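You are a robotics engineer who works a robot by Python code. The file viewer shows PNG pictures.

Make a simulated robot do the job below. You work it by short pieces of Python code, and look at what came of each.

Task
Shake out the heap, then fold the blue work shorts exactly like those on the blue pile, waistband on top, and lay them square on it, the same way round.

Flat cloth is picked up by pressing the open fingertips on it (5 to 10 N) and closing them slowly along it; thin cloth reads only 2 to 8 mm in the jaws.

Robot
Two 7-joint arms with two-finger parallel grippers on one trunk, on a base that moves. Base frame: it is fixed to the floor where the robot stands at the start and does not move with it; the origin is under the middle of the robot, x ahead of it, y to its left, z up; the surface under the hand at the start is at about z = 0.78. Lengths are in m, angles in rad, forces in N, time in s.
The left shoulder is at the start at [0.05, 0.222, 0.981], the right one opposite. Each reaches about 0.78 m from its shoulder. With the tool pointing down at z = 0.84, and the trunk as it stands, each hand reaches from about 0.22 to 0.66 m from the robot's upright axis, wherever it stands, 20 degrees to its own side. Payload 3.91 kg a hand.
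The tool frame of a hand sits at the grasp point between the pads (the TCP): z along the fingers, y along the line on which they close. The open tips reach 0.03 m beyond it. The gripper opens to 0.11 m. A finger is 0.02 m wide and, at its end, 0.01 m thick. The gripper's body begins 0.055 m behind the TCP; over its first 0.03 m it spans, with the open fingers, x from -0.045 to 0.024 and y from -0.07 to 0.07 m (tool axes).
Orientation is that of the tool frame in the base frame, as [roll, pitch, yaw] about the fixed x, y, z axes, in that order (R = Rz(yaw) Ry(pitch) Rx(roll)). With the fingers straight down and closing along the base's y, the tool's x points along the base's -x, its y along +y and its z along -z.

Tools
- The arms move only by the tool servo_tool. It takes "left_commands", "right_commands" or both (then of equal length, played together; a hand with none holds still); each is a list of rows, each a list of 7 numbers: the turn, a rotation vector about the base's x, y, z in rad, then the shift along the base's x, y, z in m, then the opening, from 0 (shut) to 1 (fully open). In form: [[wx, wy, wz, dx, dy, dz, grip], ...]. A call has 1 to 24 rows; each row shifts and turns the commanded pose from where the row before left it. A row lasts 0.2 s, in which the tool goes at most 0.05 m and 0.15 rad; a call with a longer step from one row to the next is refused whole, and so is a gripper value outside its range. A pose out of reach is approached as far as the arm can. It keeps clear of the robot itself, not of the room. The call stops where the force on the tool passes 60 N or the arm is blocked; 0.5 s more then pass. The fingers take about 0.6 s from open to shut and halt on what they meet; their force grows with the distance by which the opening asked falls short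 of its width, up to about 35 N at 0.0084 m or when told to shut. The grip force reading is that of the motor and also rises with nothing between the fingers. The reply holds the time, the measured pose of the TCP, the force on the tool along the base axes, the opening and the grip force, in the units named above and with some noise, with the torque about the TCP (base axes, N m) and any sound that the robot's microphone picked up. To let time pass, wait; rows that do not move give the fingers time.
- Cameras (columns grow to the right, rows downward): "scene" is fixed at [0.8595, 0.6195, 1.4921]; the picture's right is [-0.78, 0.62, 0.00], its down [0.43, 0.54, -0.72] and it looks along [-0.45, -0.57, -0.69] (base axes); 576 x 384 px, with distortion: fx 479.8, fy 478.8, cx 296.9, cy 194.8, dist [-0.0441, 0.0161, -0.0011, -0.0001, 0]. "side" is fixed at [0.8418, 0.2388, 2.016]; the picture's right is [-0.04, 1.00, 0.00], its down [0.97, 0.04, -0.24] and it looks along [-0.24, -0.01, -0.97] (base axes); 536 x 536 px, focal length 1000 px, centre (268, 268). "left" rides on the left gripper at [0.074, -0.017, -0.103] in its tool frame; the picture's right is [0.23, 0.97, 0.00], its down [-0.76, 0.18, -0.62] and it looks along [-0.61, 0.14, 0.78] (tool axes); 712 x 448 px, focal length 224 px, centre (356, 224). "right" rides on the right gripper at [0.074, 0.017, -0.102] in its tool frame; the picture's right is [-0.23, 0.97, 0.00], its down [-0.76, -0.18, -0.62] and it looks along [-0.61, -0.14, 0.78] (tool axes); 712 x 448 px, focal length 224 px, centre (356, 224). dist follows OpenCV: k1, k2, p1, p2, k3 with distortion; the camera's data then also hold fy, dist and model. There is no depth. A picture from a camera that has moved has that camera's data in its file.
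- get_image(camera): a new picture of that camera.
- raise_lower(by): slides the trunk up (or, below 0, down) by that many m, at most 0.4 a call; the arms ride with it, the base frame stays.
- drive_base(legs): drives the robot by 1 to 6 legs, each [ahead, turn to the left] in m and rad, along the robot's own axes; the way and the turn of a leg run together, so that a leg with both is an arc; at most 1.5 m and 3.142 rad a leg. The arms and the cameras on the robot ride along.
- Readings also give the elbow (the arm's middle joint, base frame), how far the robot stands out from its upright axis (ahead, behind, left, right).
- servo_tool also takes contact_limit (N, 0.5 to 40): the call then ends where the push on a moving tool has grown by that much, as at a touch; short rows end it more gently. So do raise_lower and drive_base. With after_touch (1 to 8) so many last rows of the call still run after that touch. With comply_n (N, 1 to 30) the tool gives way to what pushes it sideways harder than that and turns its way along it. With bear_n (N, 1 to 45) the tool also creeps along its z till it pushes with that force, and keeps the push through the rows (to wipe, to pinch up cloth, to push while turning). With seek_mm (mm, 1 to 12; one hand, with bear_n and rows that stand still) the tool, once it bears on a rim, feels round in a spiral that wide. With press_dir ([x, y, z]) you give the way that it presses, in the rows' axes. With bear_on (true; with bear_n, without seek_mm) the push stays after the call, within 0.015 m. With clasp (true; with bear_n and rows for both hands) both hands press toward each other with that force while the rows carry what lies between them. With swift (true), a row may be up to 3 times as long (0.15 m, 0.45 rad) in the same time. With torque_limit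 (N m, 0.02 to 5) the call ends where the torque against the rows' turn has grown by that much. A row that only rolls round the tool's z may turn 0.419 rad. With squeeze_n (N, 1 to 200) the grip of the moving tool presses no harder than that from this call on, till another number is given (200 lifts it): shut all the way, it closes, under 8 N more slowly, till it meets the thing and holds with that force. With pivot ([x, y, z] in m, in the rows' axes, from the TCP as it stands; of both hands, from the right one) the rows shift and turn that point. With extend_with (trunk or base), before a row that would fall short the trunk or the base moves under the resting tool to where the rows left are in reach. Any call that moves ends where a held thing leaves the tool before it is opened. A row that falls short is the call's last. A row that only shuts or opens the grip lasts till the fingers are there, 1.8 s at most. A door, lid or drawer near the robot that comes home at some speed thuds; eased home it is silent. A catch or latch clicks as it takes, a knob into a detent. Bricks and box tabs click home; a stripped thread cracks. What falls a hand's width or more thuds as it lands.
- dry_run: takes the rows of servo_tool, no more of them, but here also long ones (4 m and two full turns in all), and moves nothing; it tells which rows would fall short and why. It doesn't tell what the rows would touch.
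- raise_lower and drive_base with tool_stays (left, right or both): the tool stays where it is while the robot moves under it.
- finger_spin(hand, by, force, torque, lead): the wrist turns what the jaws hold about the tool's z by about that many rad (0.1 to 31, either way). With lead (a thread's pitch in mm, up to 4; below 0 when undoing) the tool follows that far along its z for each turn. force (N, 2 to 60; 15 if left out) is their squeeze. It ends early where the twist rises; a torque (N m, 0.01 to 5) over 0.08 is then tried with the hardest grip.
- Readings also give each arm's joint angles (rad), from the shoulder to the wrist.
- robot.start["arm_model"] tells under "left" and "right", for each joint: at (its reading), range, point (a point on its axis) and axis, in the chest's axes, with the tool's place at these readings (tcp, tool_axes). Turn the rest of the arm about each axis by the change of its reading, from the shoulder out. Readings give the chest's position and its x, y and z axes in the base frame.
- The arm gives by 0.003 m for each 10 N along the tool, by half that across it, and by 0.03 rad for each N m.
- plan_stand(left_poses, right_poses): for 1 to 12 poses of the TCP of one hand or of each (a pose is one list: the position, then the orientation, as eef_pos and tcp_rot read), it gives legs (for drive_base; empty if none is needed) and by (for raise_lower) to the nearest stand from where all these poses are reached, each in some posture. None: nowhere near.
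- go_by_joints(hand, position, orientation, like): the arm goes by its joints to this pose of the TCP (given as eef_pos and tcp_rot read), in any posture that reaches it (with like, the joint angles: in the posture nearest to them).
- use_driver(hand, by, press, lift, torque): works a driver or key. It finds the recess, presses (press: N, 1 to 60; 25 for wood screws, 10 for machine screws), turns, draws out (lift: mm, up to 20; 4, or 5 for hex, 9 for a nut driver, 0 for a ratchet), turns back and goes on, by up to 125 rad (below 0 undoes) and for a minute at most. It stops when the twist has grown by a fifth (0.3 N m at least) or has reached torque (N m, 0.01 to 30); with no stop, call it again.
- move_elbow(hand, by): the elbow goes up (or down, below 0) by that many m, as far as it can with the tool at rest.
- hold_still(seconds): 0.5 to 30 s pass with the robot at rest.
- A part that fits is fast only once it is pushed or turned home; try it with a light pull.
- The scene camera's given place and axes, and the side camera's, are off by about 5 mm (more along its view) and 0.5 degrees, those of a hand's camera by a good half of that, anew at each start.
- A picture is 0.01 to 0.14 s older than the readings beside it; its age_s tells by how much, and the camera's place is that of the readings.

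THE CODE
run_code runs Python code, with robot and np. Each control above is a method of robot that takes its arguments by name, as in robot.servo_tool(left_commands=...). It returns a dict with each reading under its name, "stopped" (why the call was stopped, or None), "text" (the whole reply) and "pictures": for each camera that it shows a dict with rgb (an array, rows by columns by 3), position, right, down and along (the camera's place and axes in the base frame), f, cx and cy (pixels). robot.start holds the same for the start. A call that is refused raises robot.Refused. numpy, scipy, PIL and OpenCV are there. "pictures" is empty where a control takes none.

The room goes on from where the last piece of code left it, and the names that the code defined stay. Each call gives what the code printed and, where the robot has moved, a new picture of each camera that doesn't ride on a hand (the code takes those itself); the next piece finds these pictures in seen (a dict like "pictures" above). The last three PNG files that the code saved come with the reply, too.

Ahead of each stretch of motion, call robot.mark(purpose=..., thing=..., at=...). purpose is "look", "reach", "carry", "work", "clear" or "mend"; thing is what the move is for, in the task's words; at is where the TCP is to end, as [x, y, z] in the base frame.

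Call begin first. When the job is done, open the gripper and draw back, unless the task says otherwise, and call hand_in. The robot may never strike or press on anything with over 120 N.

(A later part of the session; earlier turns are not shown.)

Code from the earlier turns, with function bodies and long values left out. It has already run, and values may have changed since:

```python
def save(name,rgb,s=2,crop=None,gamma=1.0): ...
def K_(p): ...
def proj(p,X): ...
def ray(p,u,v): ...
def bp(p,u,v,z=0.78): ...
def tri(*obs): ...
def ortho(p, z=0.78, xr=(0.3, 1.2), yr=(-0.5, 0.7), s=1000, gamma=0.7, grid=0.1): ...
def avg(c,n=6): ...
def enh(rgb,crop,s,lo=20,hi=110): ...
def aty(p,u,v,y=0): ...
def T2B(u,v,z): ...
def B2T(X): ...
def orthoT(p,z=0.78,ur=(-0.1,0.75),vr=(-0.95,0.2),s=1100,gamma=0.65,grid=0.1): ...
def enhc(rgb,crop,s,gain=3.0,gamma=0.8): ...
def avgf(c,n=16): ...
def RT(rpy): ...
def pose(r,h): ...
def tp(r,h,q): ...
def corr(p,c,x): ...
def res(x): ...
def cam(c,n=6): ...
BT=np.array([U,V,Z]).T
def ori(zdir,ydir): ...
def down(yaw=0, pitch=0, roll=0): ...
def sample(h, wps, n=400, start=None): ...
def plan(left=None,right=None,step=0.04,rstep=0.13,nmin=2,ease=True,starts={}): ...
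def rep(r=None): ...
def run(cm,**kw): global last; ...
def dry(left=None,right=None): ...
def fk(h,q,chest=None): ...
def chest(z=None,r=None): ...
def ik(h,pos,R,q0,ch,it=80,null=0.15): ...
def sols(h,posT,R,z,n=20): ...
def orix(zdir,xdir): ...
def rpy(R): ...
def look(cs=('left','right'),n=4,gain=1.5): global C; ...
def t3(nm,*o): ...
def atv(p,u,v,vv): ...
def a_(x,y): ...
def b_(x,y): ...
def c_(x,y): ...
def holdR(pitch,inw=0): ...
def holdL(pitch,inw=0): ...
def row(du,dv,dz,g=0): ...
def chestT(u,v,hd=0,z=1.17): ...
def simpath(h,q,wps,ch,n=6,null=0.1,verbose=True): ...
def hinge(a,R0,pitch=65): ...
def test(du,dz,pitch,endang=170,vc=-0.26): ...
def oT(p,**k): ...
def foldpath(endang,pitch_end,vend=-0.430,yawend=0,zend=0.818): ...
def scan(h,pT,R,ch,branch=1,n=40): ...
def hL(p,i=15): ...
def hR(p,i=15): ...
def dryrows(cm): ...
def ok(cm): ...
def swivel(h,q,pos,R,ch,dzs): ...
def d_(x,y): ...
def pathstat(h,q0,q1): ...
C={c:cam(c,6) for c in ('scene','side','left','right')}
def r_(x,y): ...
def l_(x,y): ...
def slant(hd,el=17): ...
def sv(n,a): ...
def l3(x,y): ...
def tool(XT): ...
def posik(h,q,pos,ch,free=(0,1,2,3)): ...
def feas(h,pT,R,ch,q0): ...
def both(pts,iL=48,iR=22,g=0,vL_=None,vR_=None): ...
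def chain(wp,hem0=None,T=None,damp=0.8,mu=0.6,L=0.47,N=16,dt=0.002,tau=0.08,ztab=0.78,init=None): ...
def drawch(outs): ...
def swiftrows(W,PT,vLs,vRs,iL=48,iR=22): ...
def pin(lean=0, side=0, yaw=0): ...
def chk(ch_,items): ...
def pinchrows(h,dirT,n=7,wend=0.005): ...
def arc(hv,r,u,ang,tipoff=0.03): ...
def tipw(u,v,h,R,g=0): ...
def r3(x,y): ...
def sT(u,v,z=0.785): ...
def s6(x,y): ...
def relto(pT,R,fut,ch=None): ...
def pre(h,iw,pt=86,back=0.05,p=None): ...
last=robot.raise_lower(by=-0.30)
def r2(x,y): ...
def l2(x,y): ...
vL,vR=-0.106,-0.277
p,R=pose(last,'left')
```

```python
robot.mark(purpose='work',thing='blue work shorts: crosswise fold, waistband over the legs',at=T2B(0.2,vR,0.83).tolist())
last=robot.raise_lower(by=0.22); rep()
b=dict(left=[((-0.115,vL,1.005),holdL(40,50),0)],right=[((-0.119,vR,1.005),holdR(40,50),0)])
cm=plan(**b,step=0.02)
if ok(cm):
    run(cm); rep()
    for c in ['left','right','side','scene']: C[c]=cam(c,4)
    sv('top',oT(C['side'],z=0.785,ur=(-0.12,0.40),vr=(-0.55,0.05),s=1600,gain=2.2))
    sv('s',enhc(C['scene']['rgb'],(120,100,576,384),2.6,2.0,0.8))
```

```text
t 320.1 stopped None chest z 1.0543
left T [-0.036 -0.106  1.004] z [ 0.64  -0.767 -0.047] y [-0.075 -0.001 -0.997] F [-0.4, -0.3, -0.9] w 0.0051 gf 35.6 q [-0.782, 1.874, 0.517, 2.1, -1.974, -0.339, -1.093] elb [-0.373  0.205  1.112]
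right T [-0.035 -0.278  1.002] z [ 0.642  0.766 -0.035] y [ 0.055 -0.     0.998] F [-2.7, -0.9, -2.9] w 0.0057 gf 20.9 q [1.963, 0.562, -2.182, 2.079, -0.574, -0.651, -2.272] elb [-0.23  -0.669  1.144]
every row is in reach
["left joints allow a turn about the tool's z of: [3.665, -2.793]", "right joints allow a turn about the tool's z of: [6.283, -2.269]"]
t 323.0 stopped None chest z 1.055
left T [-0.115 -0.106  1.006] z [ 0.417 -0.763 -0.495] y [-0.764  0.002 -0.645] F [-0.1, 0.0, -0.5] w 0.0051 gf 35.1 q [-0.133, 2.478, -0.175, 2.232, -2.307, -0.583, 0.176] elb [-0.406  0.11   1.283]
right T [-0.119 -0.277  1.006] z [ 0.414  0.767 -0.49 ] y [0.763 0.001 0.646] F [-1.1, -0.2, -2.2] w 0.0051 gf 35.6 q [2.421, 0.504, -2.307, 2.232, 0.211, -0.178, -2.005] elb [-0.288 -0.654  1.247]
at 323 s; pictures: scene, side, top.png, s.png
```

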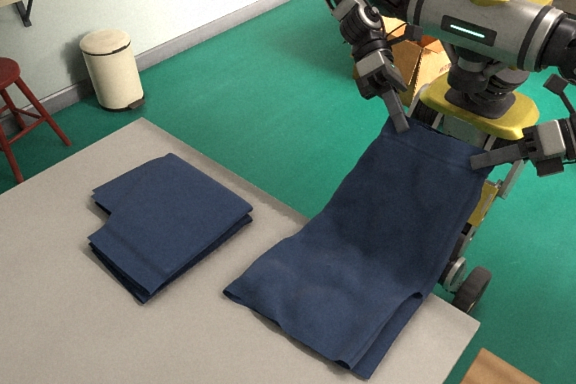

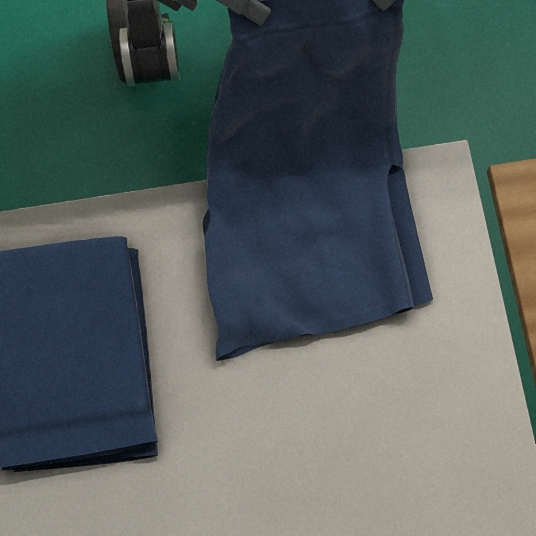

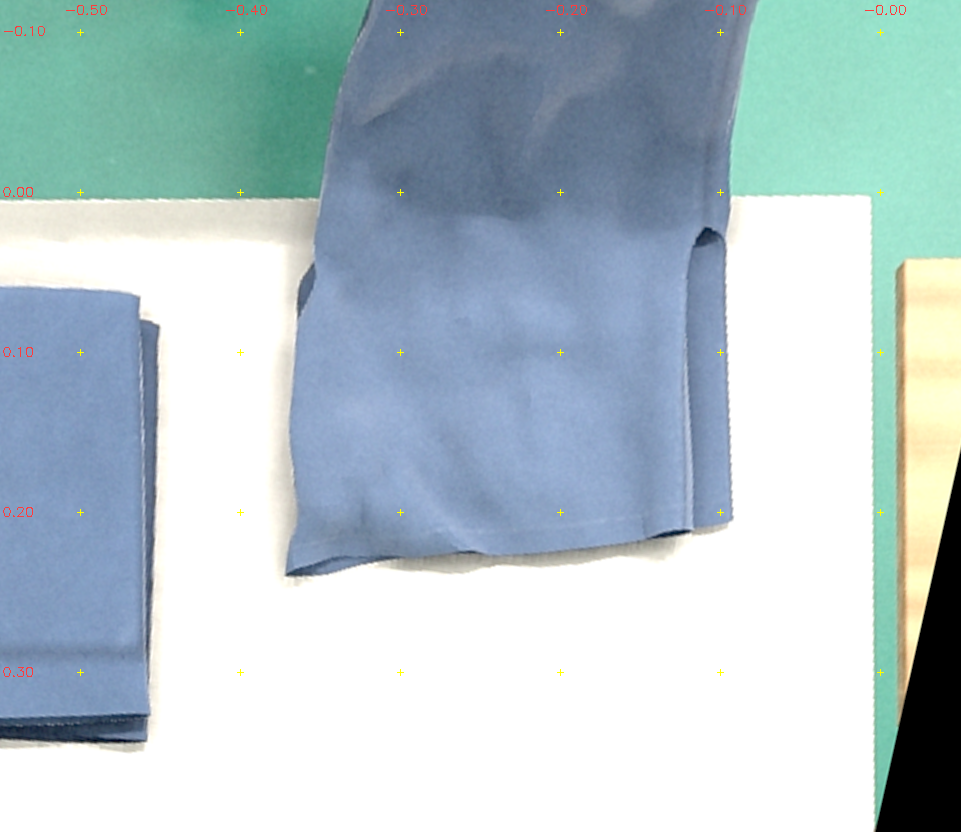

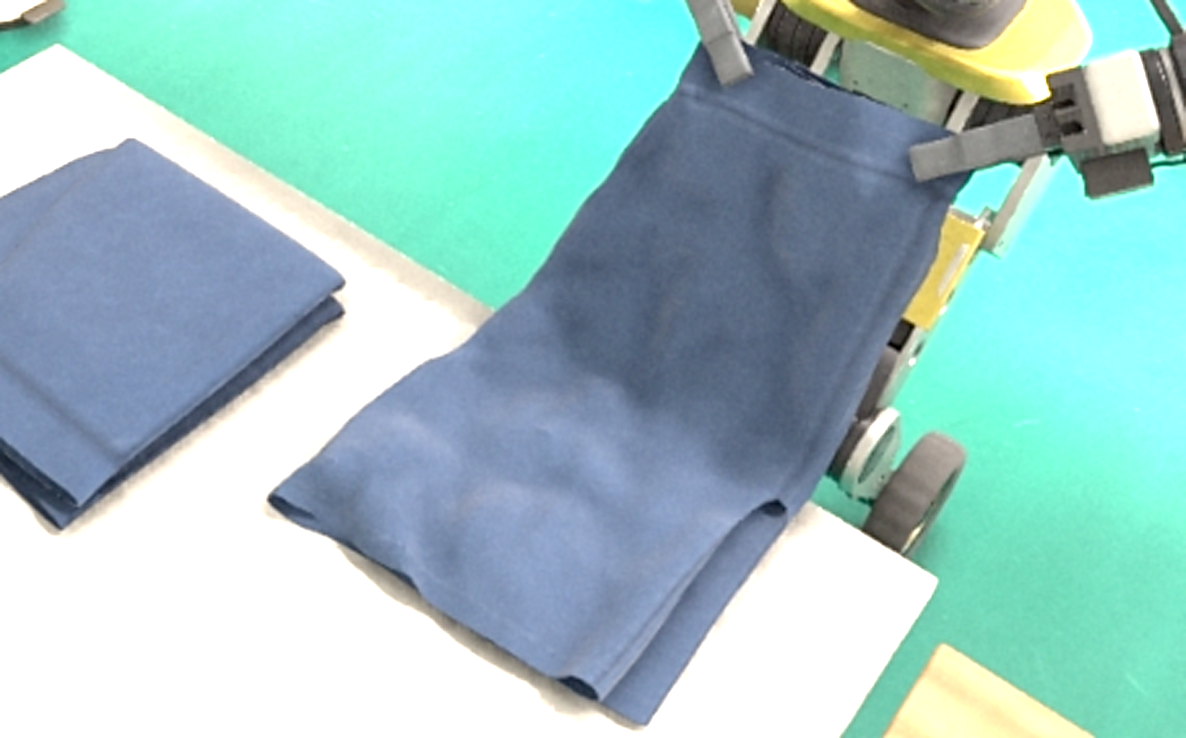

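```python
cm=plan(left=[((-0.155,vL-0.003,1.0),holdL(38,50),0)],right=[((-0.178,vR-0.002,1.0),holdR(38,50),0)],step=0.015)
if ok(cm):
    run(cm); rep()
    for c in ['side']: C[c]=cam(c,4)
    sv('top',oT(C['side'],z=0.785,ur=(-0.12,0.40),vr=(-0.55,0.05),s=1600,gain=2.2))
```

```text
every row is in reach
["left joints allow a turn about the tool's z of: [3.665, -2.793]", "right joints allow a turn about the tool's z of: [6.283, -2.269]"]
t 325.3 stopped None chest z 1.0549
left T [-0.155 -0.109  1.   ] z [ 0.396 -0.767 -0.505] y [-0.789 -0.002 -0.615] F [0.0, -0.6, 0.6] w 0.0051 gf 35.2 q [0.002, 2.426, -0.262, 2.363, -2.412, -0.534, 0.253] elb [-0.437  0.125  1.276]
right T [-0.179 -0.279  1.   ] z [ 0.397  0.767 -0.505] y [ 0.787 -0.002  0.616] F [-1.3, 0.3, -1.6] w 0.0051 gf 34.7 q [2.489, 0.525, -2.285, 2.435, 0.255, -0.305, -1.953] elb [-0.303 -0.659  1.257]
at 326 s; pictures: scene, side, top.png
```

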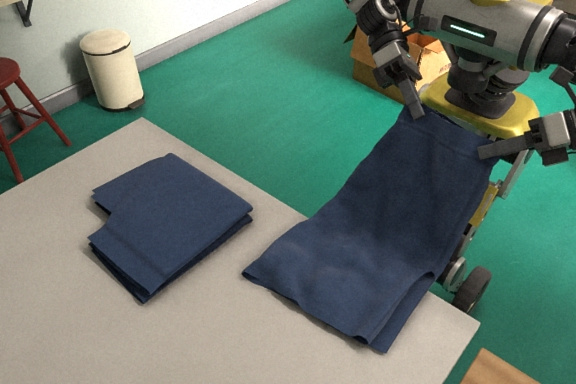

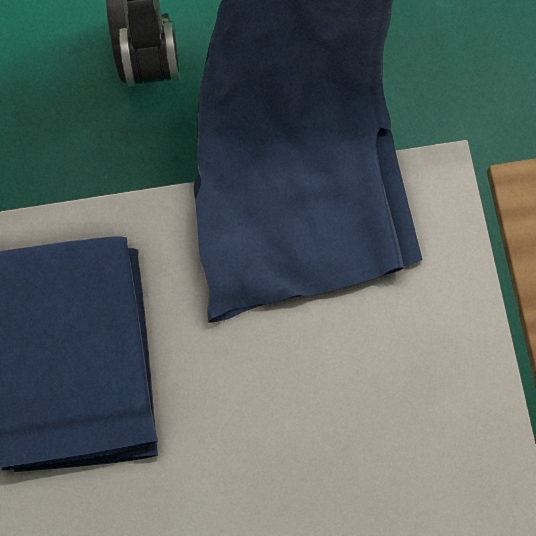

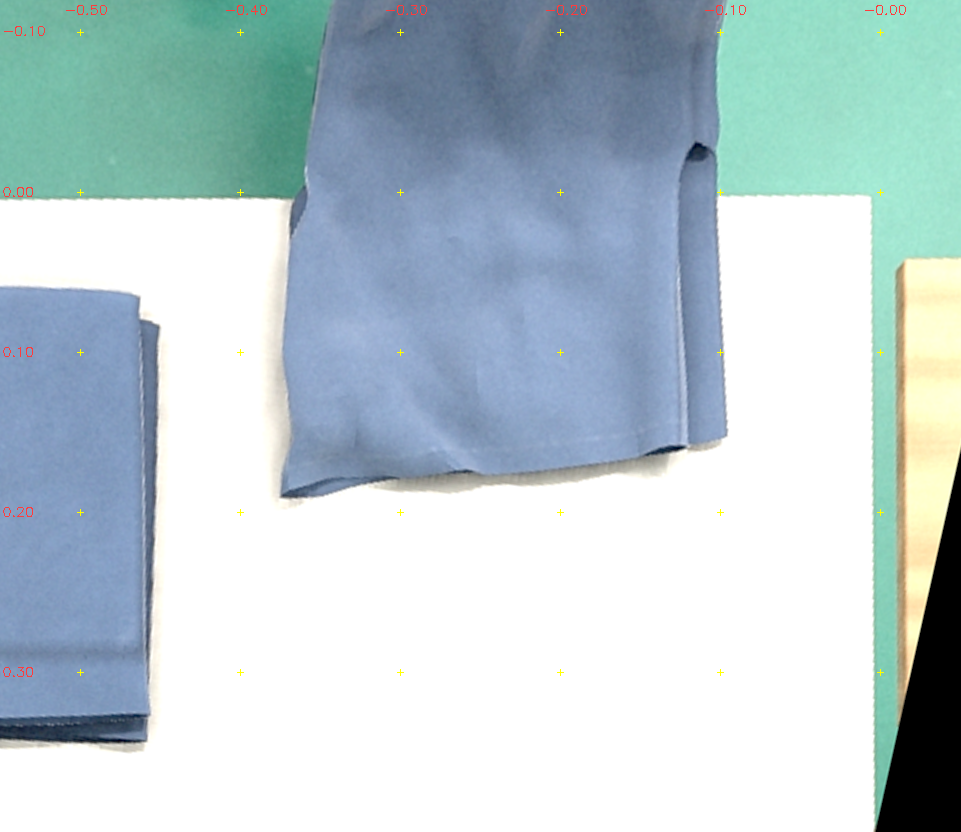

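```python
cm=plan(left=[((-0.156,-0.083,1.0),holdL(38,50),0)],right=[((-0.192,-0.251,1.0),holdR(38,50),0)],step=0.012)
if ok(cm):
    run(cm); rep()
    for c in ['side']: C[c]=cam(c,4)
    sv('top',oT(C['side'],z=0.785,ur=(-0.12,0.40),vr=(-0.55,0.05),s=1600,gain=2.2))
```

```text
every row is in reach
["left joints allow a turn about the tool's z of: [3.491, -2.793]", "right joints allow a turn about the tool's z of: [6.283, -2.443]"]
t 326.9 stopped None chest z 1.0549
left T [-0.156 -0.083  1.   ] z [ 0.394 -0.769 -0.503] y [-0.789 -0.002 -0.614] F [-1.7, -1.6, -0.1] w 0.0051 gf 34.8 q [0.04, 2.442, -0.372, 2.321, -2.464, -0.634, 0.25] elb [-0.447  0.123  1.278]
right T [-0.191 -0.25   1.   ] z [ 0.398  0.766 -0.505] y [ 0.787 -0.003  0.616] F [-1.3, 0.6, -1.7] w 0.0051 gf 34.5 q [2.468, 0.417, -2.204, 2.429, 0.293, -0.394, -1.899] elb [-0.291 -0.629  1.265]
at 327 s; pictures: scene, side, top.png
```

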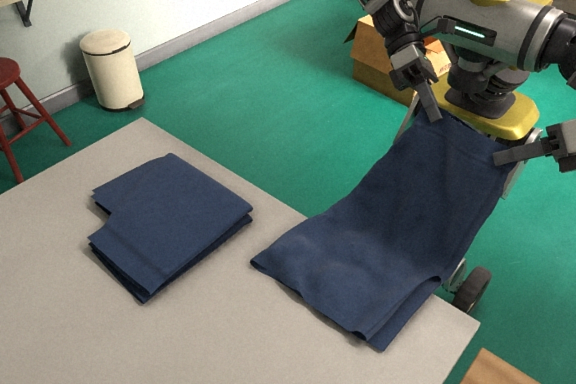

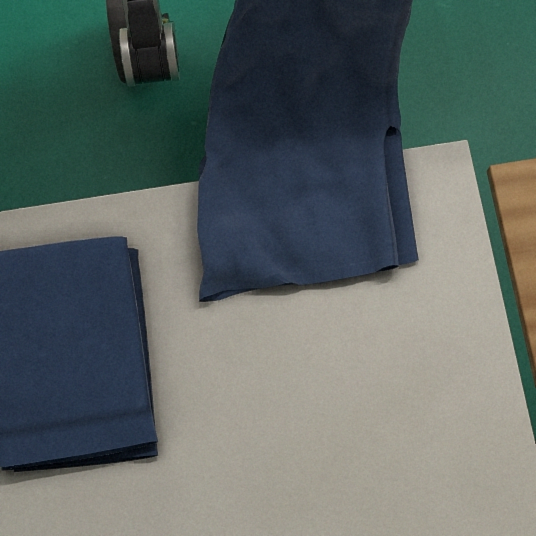

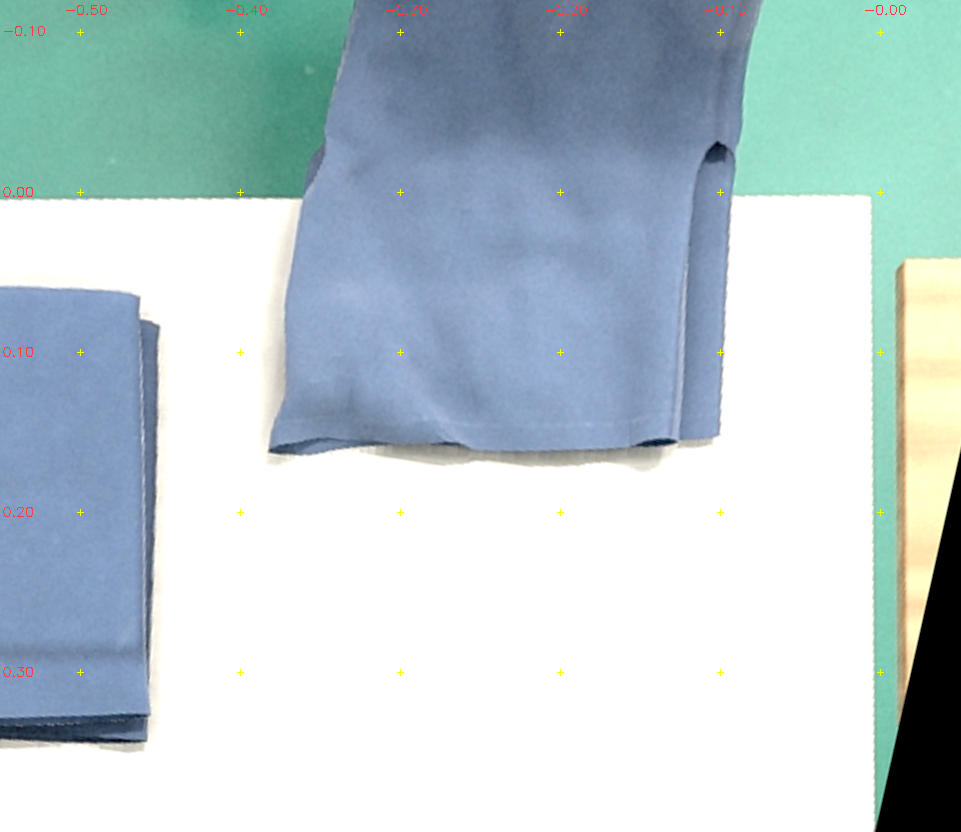

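```python
vL,vR=-0.091,-0.262
A_=dict(left=[((-0.158,vL,0.975),holdL(14,50),0)],right=[((-0.152,vR,0.975),holdR(14,50),0)])
B_=dict(left=A_['left']+[((-0.072,vL,0.826),holdL(-15,50),0)],right=A_['right']+[((-0.061,vR,0.826),holdR(-15,50),0)])
if ok(plan(**B_,step=0.025)):
    run(plan(**A_,step=0.02))
    if not last['stopped']:
        last=robot.drive_base(legs=[[0.26,0.0]]); rep(); print(B2T(last['chest position']))
    for c in ['side','scene']: C[c]=cam(c,4)
    sv('top',oT(C['side'],z=0.785,ur=(-0.12,0.40),vr=(-0.55,0.05),s=1600,gain=2.2))
```

```text
every row is in reach
["left joints allow a turn about the tool's z of: [3.84, -2.269]", "right joints allow a turn about the tool's z of: [5.585, -2.793]"]
t 331.1 stopped None chest z 1.0552
left T [ 0.095 -0.097  0.975] z [ 0.153 -0.763 -0.627] y [-0.97   0.005 -0.242] F [0.2, -0.3, -0.1] w 0.0051 gf 34.7 q [-0.171, 2.515, -0.225, 2.187, -2.669, -0.789, 0.766] elb [-0.144  0.096  1.287]
right T [ 0.101 -0.268  0.975] z [ 0.151  0.767 -0.624] y [0.97  0.006 0.242] F [-3.1, -0.8, -1.4] w 0.0051 gf 34.9 q [2.44, 0.384, -2.37, 2.155, 0.424, 0.138, -1.82] elb [-0.028 -0.628  1.261]
[-0.263 -0.301  1.055]
at 331 s; pictures: scene, side, top.png
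```

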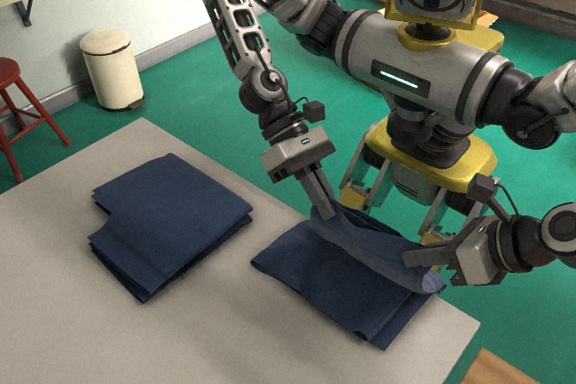

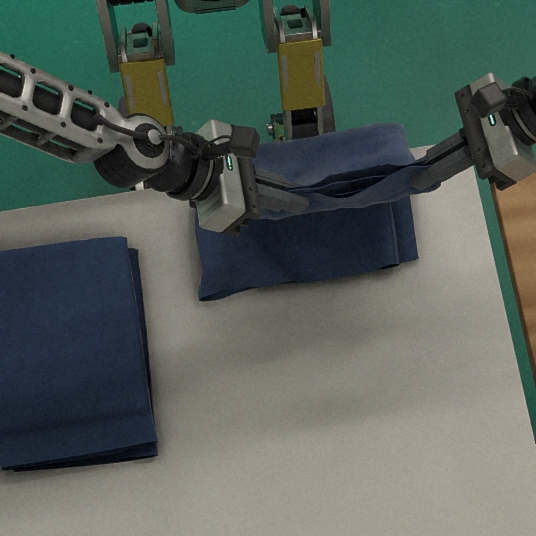

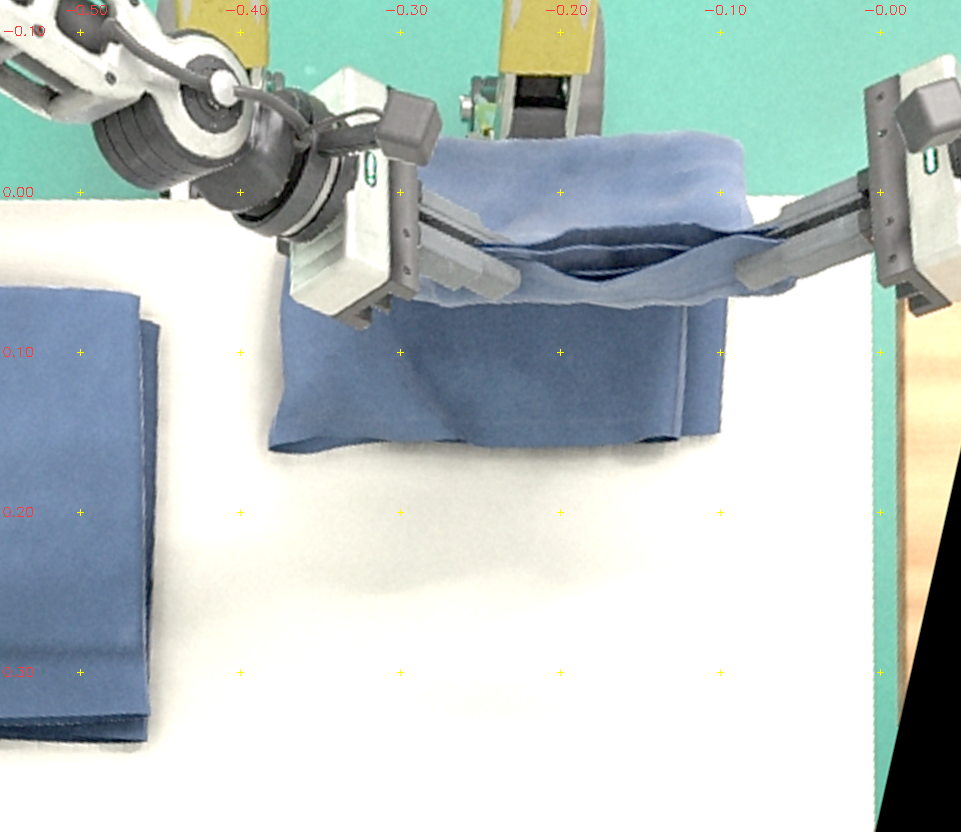

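```python
vL,vR=-0.097,-0.268
cm=plan(left=[((0.143,vL,0.90),holdL(0,50),0),((0.184,vL,0.83),holdL(-14,50),0)],right=[((0.152,vR,0.90),holdR(0,50),0),((0.195,vR,0.83),holdR(-14,50),0)],step=0.022)
if ok(cm):
    run(cm); rep()
    for c in ['side','scene','left','right']: C[c]=cam(c,4)
    sv('top',oT(C['side'],z=0.795,ur=(-0.12,0.40),vr=(-0.55,0.05),s=1600,gain=2.2))
    sv('s',enhc(C['scene']['rgb'],(180,160,520,384),3.4,2.0,0.8))
    sv('l',np.vstack([enhc(C['left']['rgb'],(0,0,712,300),1.6,2.0,0.8),enhc(C['right']['rgb'],(0,0,712,300),1.6,2.0,0.8)]))
```

```text
every row is in reach
["left joints allow a turn about the tool's z of: [4.189, -1.745]", "right joints allow a turn about the tool's z of: [4.712, -2.269]"]
t 333.6 stopped None chest z 1.0555
left T [ 0.184 -0.097  0.83 ] z [-0.156 -0.765 -0.625] y [-0.97  -0.001  0.243] F [-0.4, -1.1, 1.8] w 0.0051 gf 35.3 q [-1.045, 2.562, 0.173, 1.517, -2.766, -1.058, 1.115] elb [0.024 0.075 1.164]
right T [ 0.195 -0.268  0.83 ] z [-0.156  0.764 -0.626] y [ 0.971  0.002 -0.239] F [-3.7, -2.1, 0.9] w 0.0051 gf 34.9 q [1.847, 0.218, -2.398, 1.431, 0.187, 0.67, -1.538] elb [ 0.068 -0.583  1.121]
at 342 s; pictures: scene, side, top.png, s.png, l.png
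```

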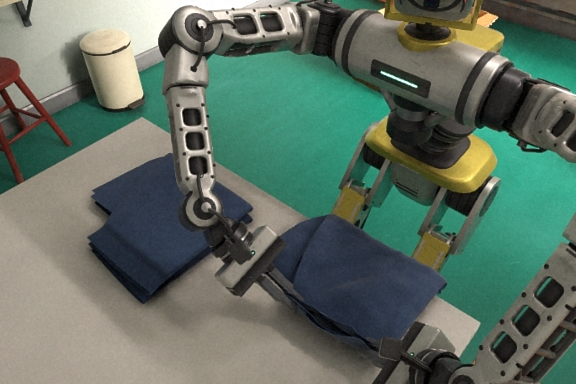

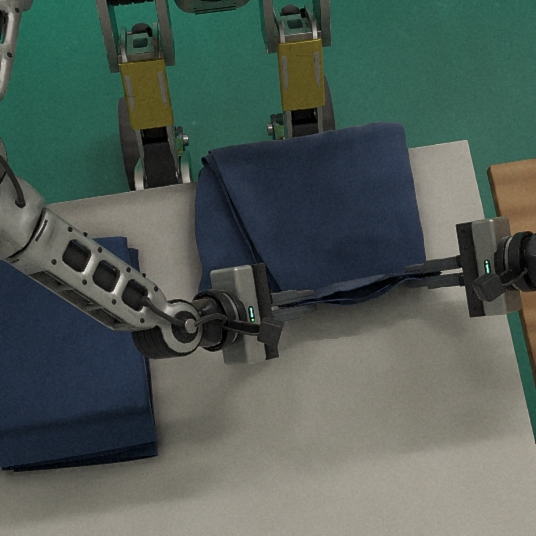

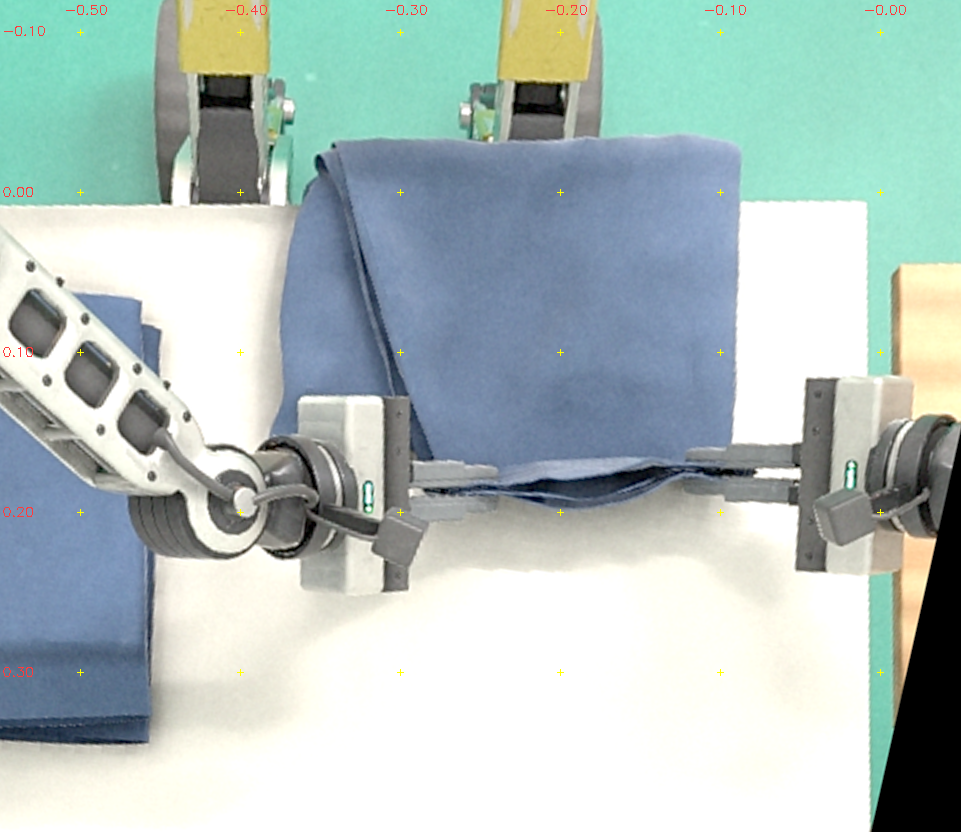

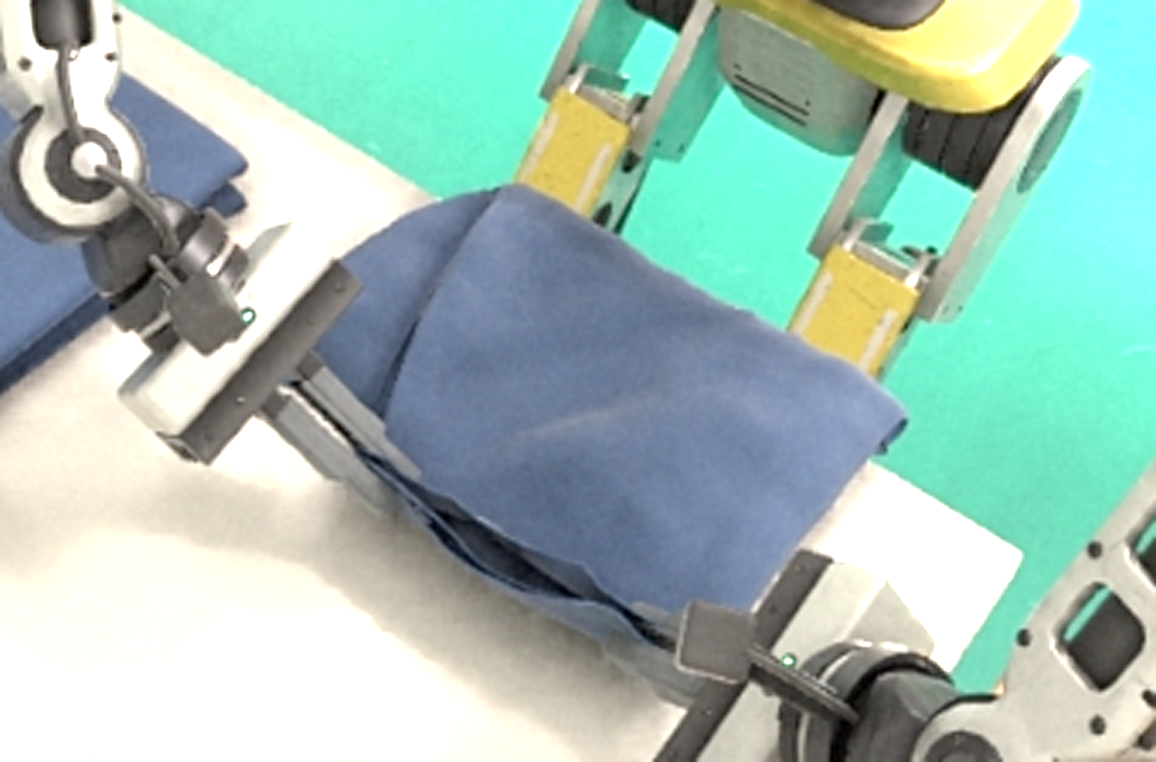

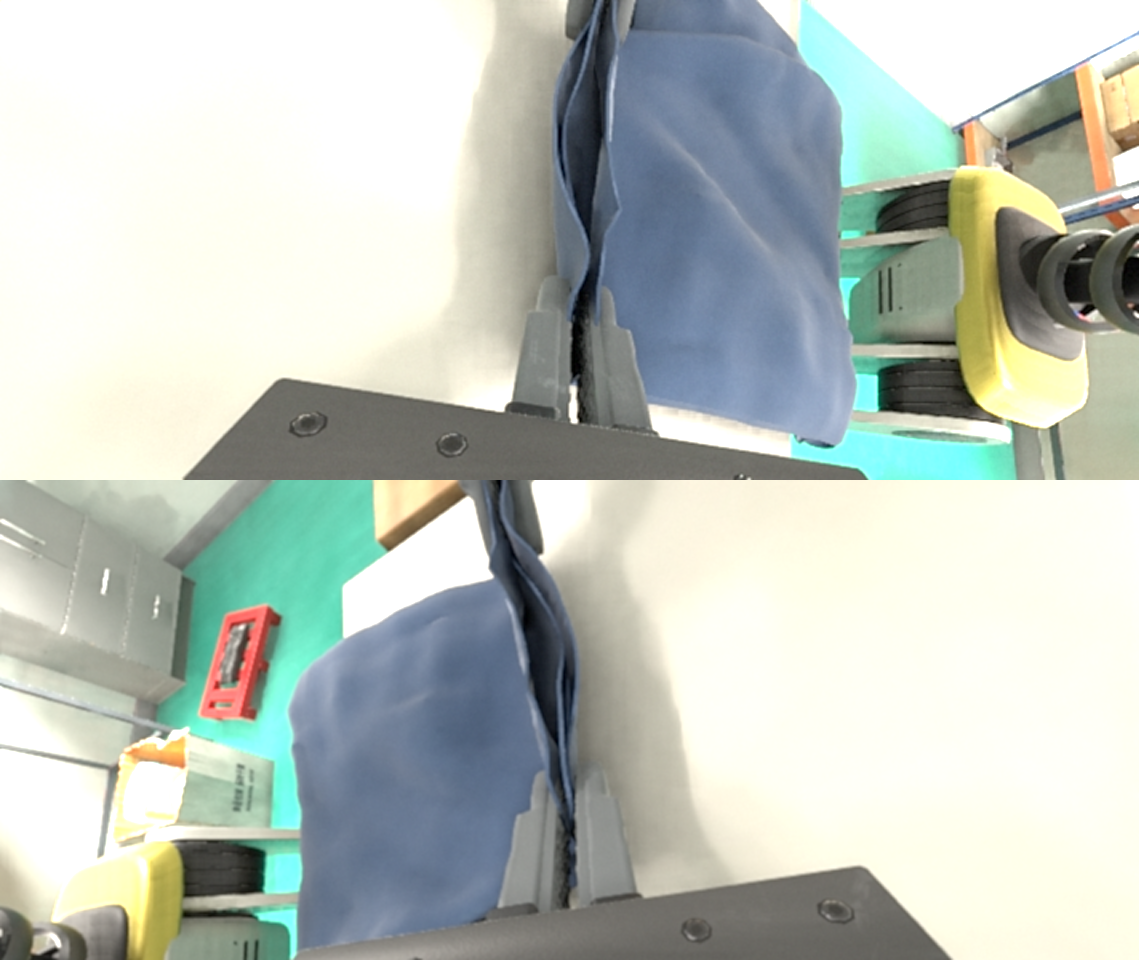

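```python
cm0=plan(left=[((0.189,vL,0.827),holdL(-13,50),0)],right=[((0.201,vR,0.827),holdR(-16,50),0)],step=0.01)
op={'left_commands':[row(0.001,0,0,g) for g in (0.2,0.42,0.64,0.76)],'right_commands':[row(0.001,0,0,g) for g in (0.2,0.42,0.64,0.76)]}
full={a:cm0[a]+op[a] for a in op}
if ok(full):
    robot.mark(purpose='clear',thing='waistband',at=T2B(0.19,-0.34,0.93).tolist())
    run(full)
    for c in ['side']: C[c]=cam(c,3)
    cm=plan(left=[((0.194,vL+0.035,0.865),holdL(-8,50),0.76),((0.18,vL+0.075,0.94),holdL(10,50),0.7)],right=[((0.207,vR-0.035,0.865),holdR(-10,50),0.76),((0.19,vR-0.075,0.94),holdR(10,50),0.7)],step=0.03)
    if ok(cm): run(cm)
    rep()
    for c in ['side','scene']: C[c]=cam(c,6)
    sv('top',oT(C['side'],z=0.795,ur=(-0.12,0.40),vr=(-0.8,0.05),s=1400,gain=2.2))
    sv('s',enhc(C['scene']['rgb'],(60,130,520,384),2.6,2.0,0.8))
```

```text
every row is in reach
["left joints allow a turn about the tool's z of: [4.189, -1.745]", "right joints allow a turn about the tool's z of: [4.712, -2.094]"]
every row is in reach
["left joints allow a turn about the tool's z of: [3.84, -2.269]", "right joints allow a turn about the tool's z of: [4.887, -2.094]"]
t 349.5 stopped None chest z 1.0546
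left T [ 0.18  -0.022  0.94 ] z [ 0.11  -0.765 -0.634] y [-0.985  0.003 -0.175] F [-1.4, 0.0, 0.3] w 0.0765 gf 0.1 q [-0.534, 2.356, -0.054, 1.689, -2.876, -1.021, 0.908] elb [-0.078  0.128  1.225]
right T [ 0.19  -0.343  0.94 ] z [ 0.113  0.765 -0.634] y [ 0.985 -0.003  0.171] F [-2.5, -0.6, -1.5] w 0.0777 gf 0.1 q [2.149, 0.607, -2.314, 1.838, -0.237, 0.468, -1.435] elb [-0.002 -0.687  1.181]
at 349 s; pictures: scene, side, top.png, s.png
```

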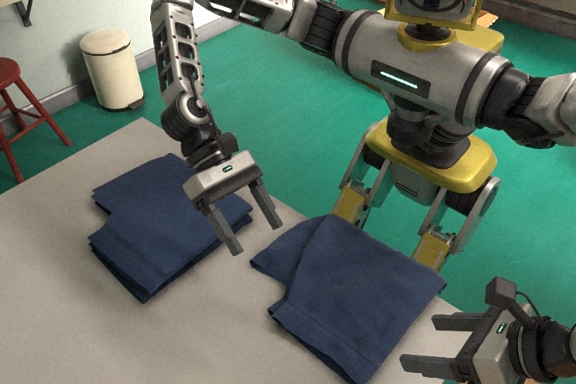

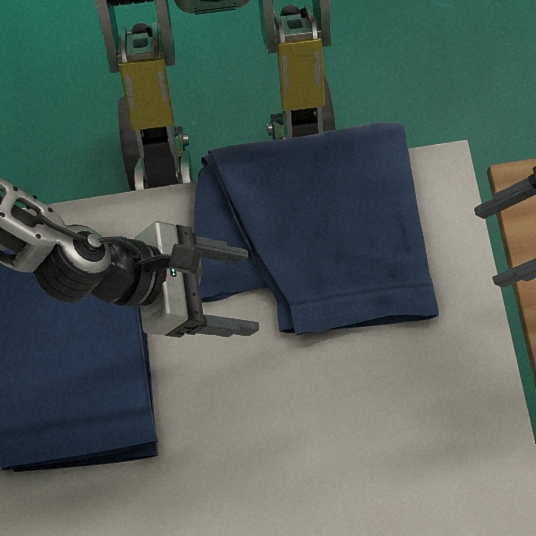

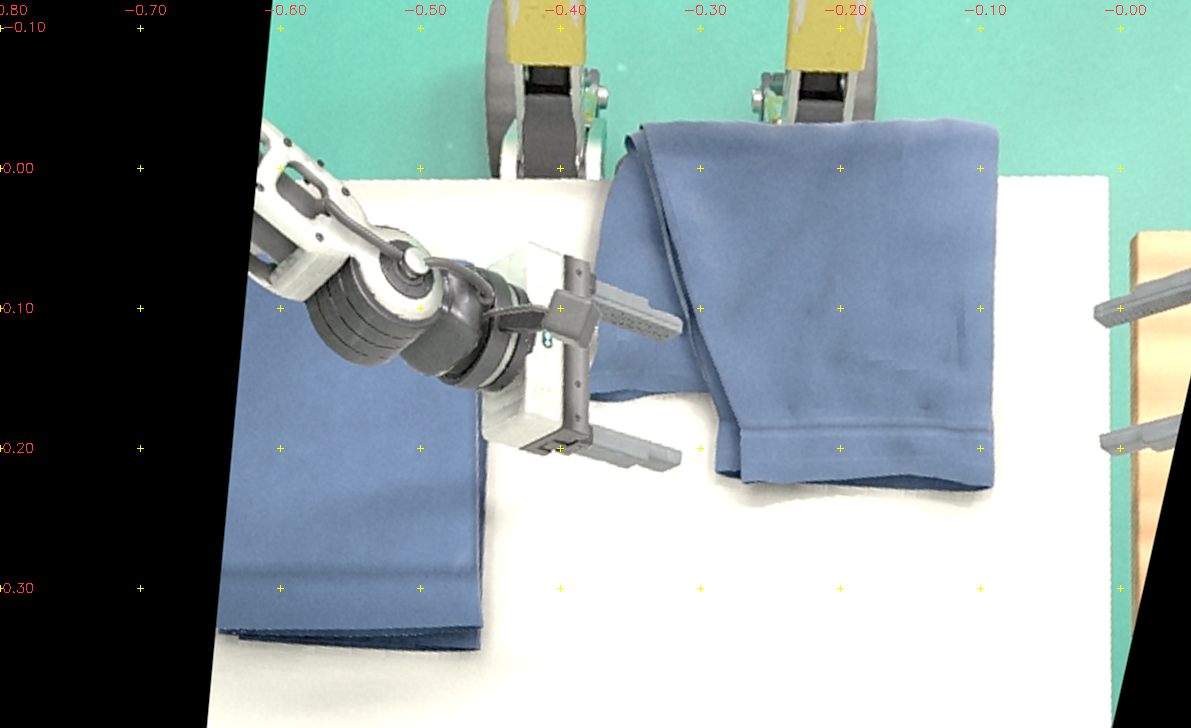

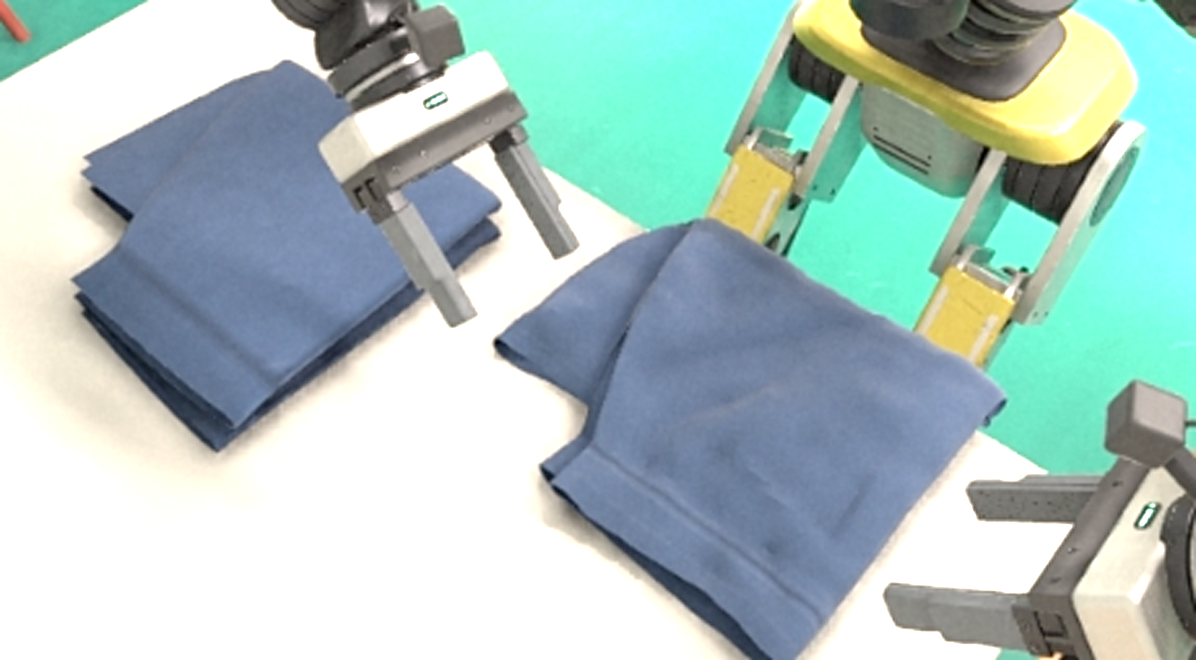

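```python
futG=chestT(-0.52,-0.295,-1.4,0.84); futP=chestT(-0.32,-0.57,0,1.06)
gl=np.array([-0.031,-0.093,0.785]); gr=np.array([-0.031,-0.338,0.785]); DV=-0.371
def rel(h,p,pt,fut,g=0,iw=50):
    a,b=relto(p,(holdL if h=='left' else holdR)(pt,iw),fut); return (a,b,g)
def seq(h,g):
    zd=BT.T@(holdL if h=='left' else holdR)(86,50)[:,2]
    return [rel(h,g-0.055*zd,86,futG),rel(h,g,86,futG),rel(h,[0.15,g[1]+DV,1.12],58,futP),rel(h,[0.33,g[1]+DV,1.09],58,futP),rel(h,[0.2,g[1]+DV,0.95],56,futP),rel(h,[0.072,g[1]+DV,0.84],54,futP)]
SL,SR=seq('left',gl),seq('right',gr)
for k in range(1,7):
    d=dict(left=SL[:k],right=SR[:k]); cm={}
    for h,w in d.items():
        ps,Rs,gs=sample(h,w); rows=[]
        for i in range(len(w)):
            n=4; rv=(Rs[i+1]*Rs[i].inv()).as_rotvec()/n
            rows+=[list(rv)+list((ps[i+1]-ps[i])/n)+[0.5]]*n
        cm[h+'_commands']=rows
    print(k,robot.dry_run(**cm)['text'][:300].replace('\n',' / '))
```

```text
1 every row is in reach
2 every row is in reach
3 every row is in reach
4 left hand would fall short: row 16 (row 16: joint 2, 5 at its end (1 is at the shoulder); short by 0.029 m and 0.0 rad; another posture of the arm reaches the last pose; with extend_with the robot looks for a place from which the rows are in reach)
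5 left hand would fall short: row 16 (row 16: joint 2, 5 at its end (1 is at the shoulder); short by 0.029 m and 0.0 rad; another posture of the arm reaches the last pose; with extend_with the robot looks for a place from which the rows are in reach)
6 left hand would fall short: row 16 (row 16: joint 2, 5 at its end (1 is at the shoulder); short by 0.029 m and 0.0 rad; another posture of the arm reaches the last pose; with extend_with the robot looks for a place from which the rows are in reach)
at 349 s; pictures: scene, side
```

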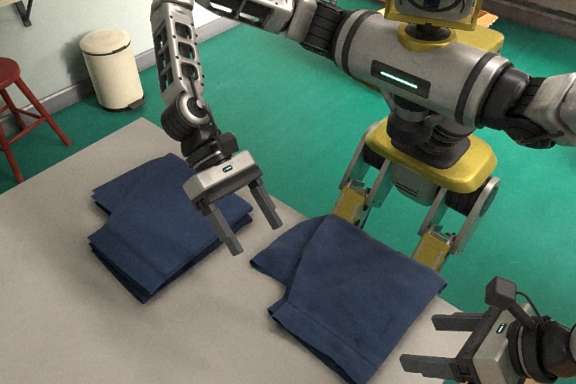

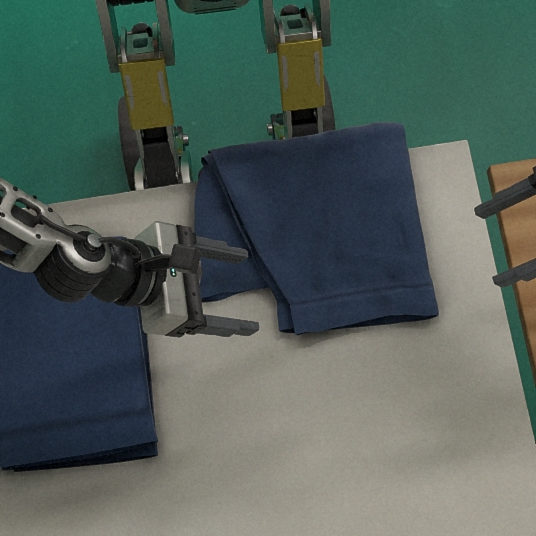

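```python
q0=np.array(last['left_joint angles'])
for back,dz in((0.055,0),(0.08,0.0),(0.055,-0.05)):
    zd=BT.T@holdL(86,50)[:,2]
    pT,R,_=rel('left',gl-back*zd+[0,0,dz],86,futG)
    for like in ([0.11,0.99,0.19,2.15,-1.27,0.72,-2.07],[0.2,0.7,0.3,2.15,-1.5,1.0,-2.0],[0.03,1.23,0.13,2.15,-1.0,0.5,-2.25]):
        q,ep,er,el=ik('left',T2B(*pT),R,like,chest(),null=0); ps=pathstat('left',q0,q); print(pT.round(3),q.round(2),B2T(el),ps[:2],ps[2][2:4].tolist())
```

```text
[ 0.192 -0.057  1.002] [ 0.03  0.92  0.24  2.1  -1.24  0.75 -2.22] [-0.177  0.158  0.878] (0.136, 0.0) [[0.26910054028573793, 0.04226588598423807, 1.0141735645728325], [0.26738470401160713, 0.06124144525641738, 0.998996239863718]]
[ 0.192 -0.057  1.002] [ 0.13  0.66  0.33  2.1  -1.44  1.02 -2.14] [-0.153  0.106  0.828] (0.152, 0.0) [[0.27326709779551916, 0.060087845710519505, 1.0190983598867147], [0.26931648665048974, 0.0789947785206038, 1.0003576379428487]]
[ 0.192 -0.057  1.002] [-0.06  1.12  0.18  2.1  -1.    0.56 -2.37] [-0.188  0.189  0.928] (0.127, 0.0) [[0.26764842203685724, 0.030711718306497316, 1.013397470662334], [0.2669935942902185, 0.05041300200533472, 0.9987701569062437]]
[ 0.176 -0.038  1.003] [-0.08  0.91  0.37  2.11 -1.17  0.81 -2.26] [-0.196  0.158  0.876] (0.134, 0.0) [[0.2717309399255341, 0.03904768585127028, 1.0162792519244825], [0.26598127765165464, 0.06244286192080138, 1.0011663593817806]]
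[ 0.176 -0.038  1.003] [ 0.07  0.67  0.43  2.11 -1.37  1.06 -2.17] [-0.169  0.11   0.828] (0.151, 0.0) [[0.27492245831126977, 0.05817276598755175, 1.024162398753441], [0.26674780392197106, 0.08173790723523613, 1.0062756428825694]]
[ 0.176 -0.038  1.003] [-0.21  1.1   0.37  2.11 -0.94  0.63 -2.42] [-0.209  0.188  0.924] (0.124, 0.0) [[0.27105286396604006, 0.02456839109028389, 1.0119820217315794], [0.266531518039196, 0.04826686841889783, 0.9970032403058348]]
[ 0.192 -0.057  0.952] [-0.06  0.81  0.23  2.05 -1.23  0.77 -2.39] [-0.193  0.138  0.852] (0.136, 0.01) [[0.2686356524267461, 0.055551257779074124, 0.9905796140181173], [0.2645750330543291, 0.07489133707341875, 0.9587995024185897]]
[ 0.192 -0.057  0.952] [ 0.03  0.58  0.33  2.05 -1.42  1.01 -2.31] [-0.176  0.087  0.809] (0.15, 0.009) [[0.27247855820264594, 0.07061732839547477, 0.99540248703719], [0.2663725502629899, 0.09004906585905886, 0.9605587478166699]]
[ 0.192 -0.057  0.952] [-0.11  0.99  0.15  2.05 -1.02  0.6  -2.52] [-0.199  0.171  0.893] (0.129, 0.011) [[0.2670628525097818, 0.04682731539947804, 0.9898307468885429], [0.26387514945881835, 0.06671808088274438, 0.9585595092307476]]
at 349 s; pictures: none, as the robot has not moved
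```

```python
robot.mark(purpose='reach',thing='folded shorts, by the corners of the fold',at=T2B(*gl).tolist())
zd=BT.T@holdL(86,50)[:,2]
pT,R,_=rel('left',gl-0.06*zd+[0,0,0.01],86,futG)
q,ep,er,el=ik('left',T2B(*pT),R,[0.03,0.92,0.24,2.1,-1.24,0.75,-2.22],chest(),null=0)
last=robot.go_by_joints(hand='left',position=T2B(*pT).tolist(),orientation=list(rpy(R)),like=q.tolist()); rep(); print(q.round(2))
```

```text
t 354.0 stopped None chest z 1.0557
left T [ 0.189 -0.053  1.012] z [ 0.642 -0.765 -0.051] y [-0.076  0.003 -0.997] F [-0.5, 0.1, 1.1] w 0.0765 gf 0.1 q [-0.323, 1.415, 0.293, 2.103, -0.396, 0.379, -2.836] elb [-0.194  0.215  1.011]
right T [ 0.189 -0.343  0.94 ] z [ 0.111  0.765 -0.635] y [ 0.985 -0.002  0.17 ] F [-1.9, -0.7, 0.1] w 0.0777 gf 0.0 q [2.145, 0.607, -2.314, 1.838, -0.237, 0.468, -1.436] elb [-0.002 -0.687  1.182]
[ 0.02  0.94  0.27  2.11 -1.23  0.76 -2.19]
at 354 s; pictures: scene, side
```

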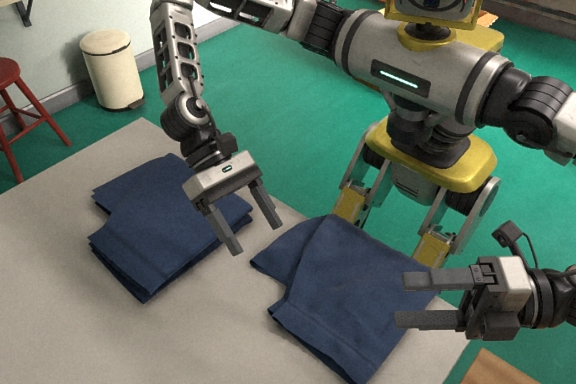

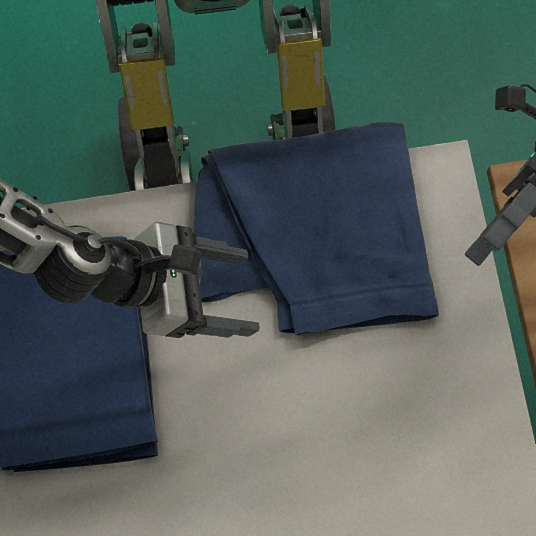

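```python
last=robot.move_elbow(hand='left',by=-0.13); rep()
zd=BT.T@holdR(86,50)[:,2]
pr,Rr_,_=rel('right',gr-0.06*zd+[0,0,0.01],86,futG)
cm=plan(right=[(pr,Rr_,0.68)],rstep=0.14)
if ok(cm): run(cm); rep()
def dryseq(SL,SR,n=4):
    cm={}
    for h,w in dict(left=SL,right=SR).items():
        ps,Rs,gs=sample(h,w); rows=[]
        for i in range(len(w)):
            rv=(Rs[i+1]*Rs[i].inv()).as_rotvec()/n
            rows+=[list(rv)+list((ps[i+1]-ps[i])/n)+[0.5]]*n
        cm[h+'_commands']=rows
    return robot.dry_run(**cm)['text'][:500].replace('\n',' / ')
print(dryseq(seq('left',gl),seq('right',gr)))
```

```text
t 355.4 stopped None chest z 1.0549
left T [ 0.189 -0.053  1.012] z [ 0.641 -0.766 -0.049] y [-0.077 -0.    -0.997] F [-0.3, 1.5, 0.4] w 0.0765 gf 0.0 q [0.03, 0.93, 0.269, 2.103, -1.237, 0.771, -2.183] elb [-0.177  0.161  0.882]
right T [ 0.189 -0.343  0.94 ] z [ 0.111  0.764 -0.636] y [ 0.986 -0.002  0.169] F [-2.0, -0.5, -0.4] w 0.0777 gf 0.0 q [2.147, 0.607, -2.314, 1.838, -0.237, 0.469, -1.435] elb [-0.002 -0.687  1.181]
every row is in reach
["right joints allow a turn about the tool's z of: [6.283, -1.047]"]
t 358.1 stopped None chest z 1.0547
left T [ 0.189 -0.053  1.012] z [ 0.641 -0.766 -0.049] y [-0.076  0.    -0.997] F [-0.8, 0.6, -1.5] w 0.0765 gf 0.0 q [0.028, 0.935, 0.269, 2.105, -1.234, 0.768, -2.185] elb [-0.176  0.162  0.883]
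right T [ 0.189 -0.39   1.013] z [ 0.643  0.765 -0.045] y [0.068 0.002 0.998] F [-2.0, 0.1, -2.1] w 0.0747 gf 0.1 q [2.059, 1.004, -2.264, 2.26, -0.829, -0.414, -2.173] elb [-0.065 -0.77   1.125]
every row is in reach
at 358 s; pictures: scene, side
```

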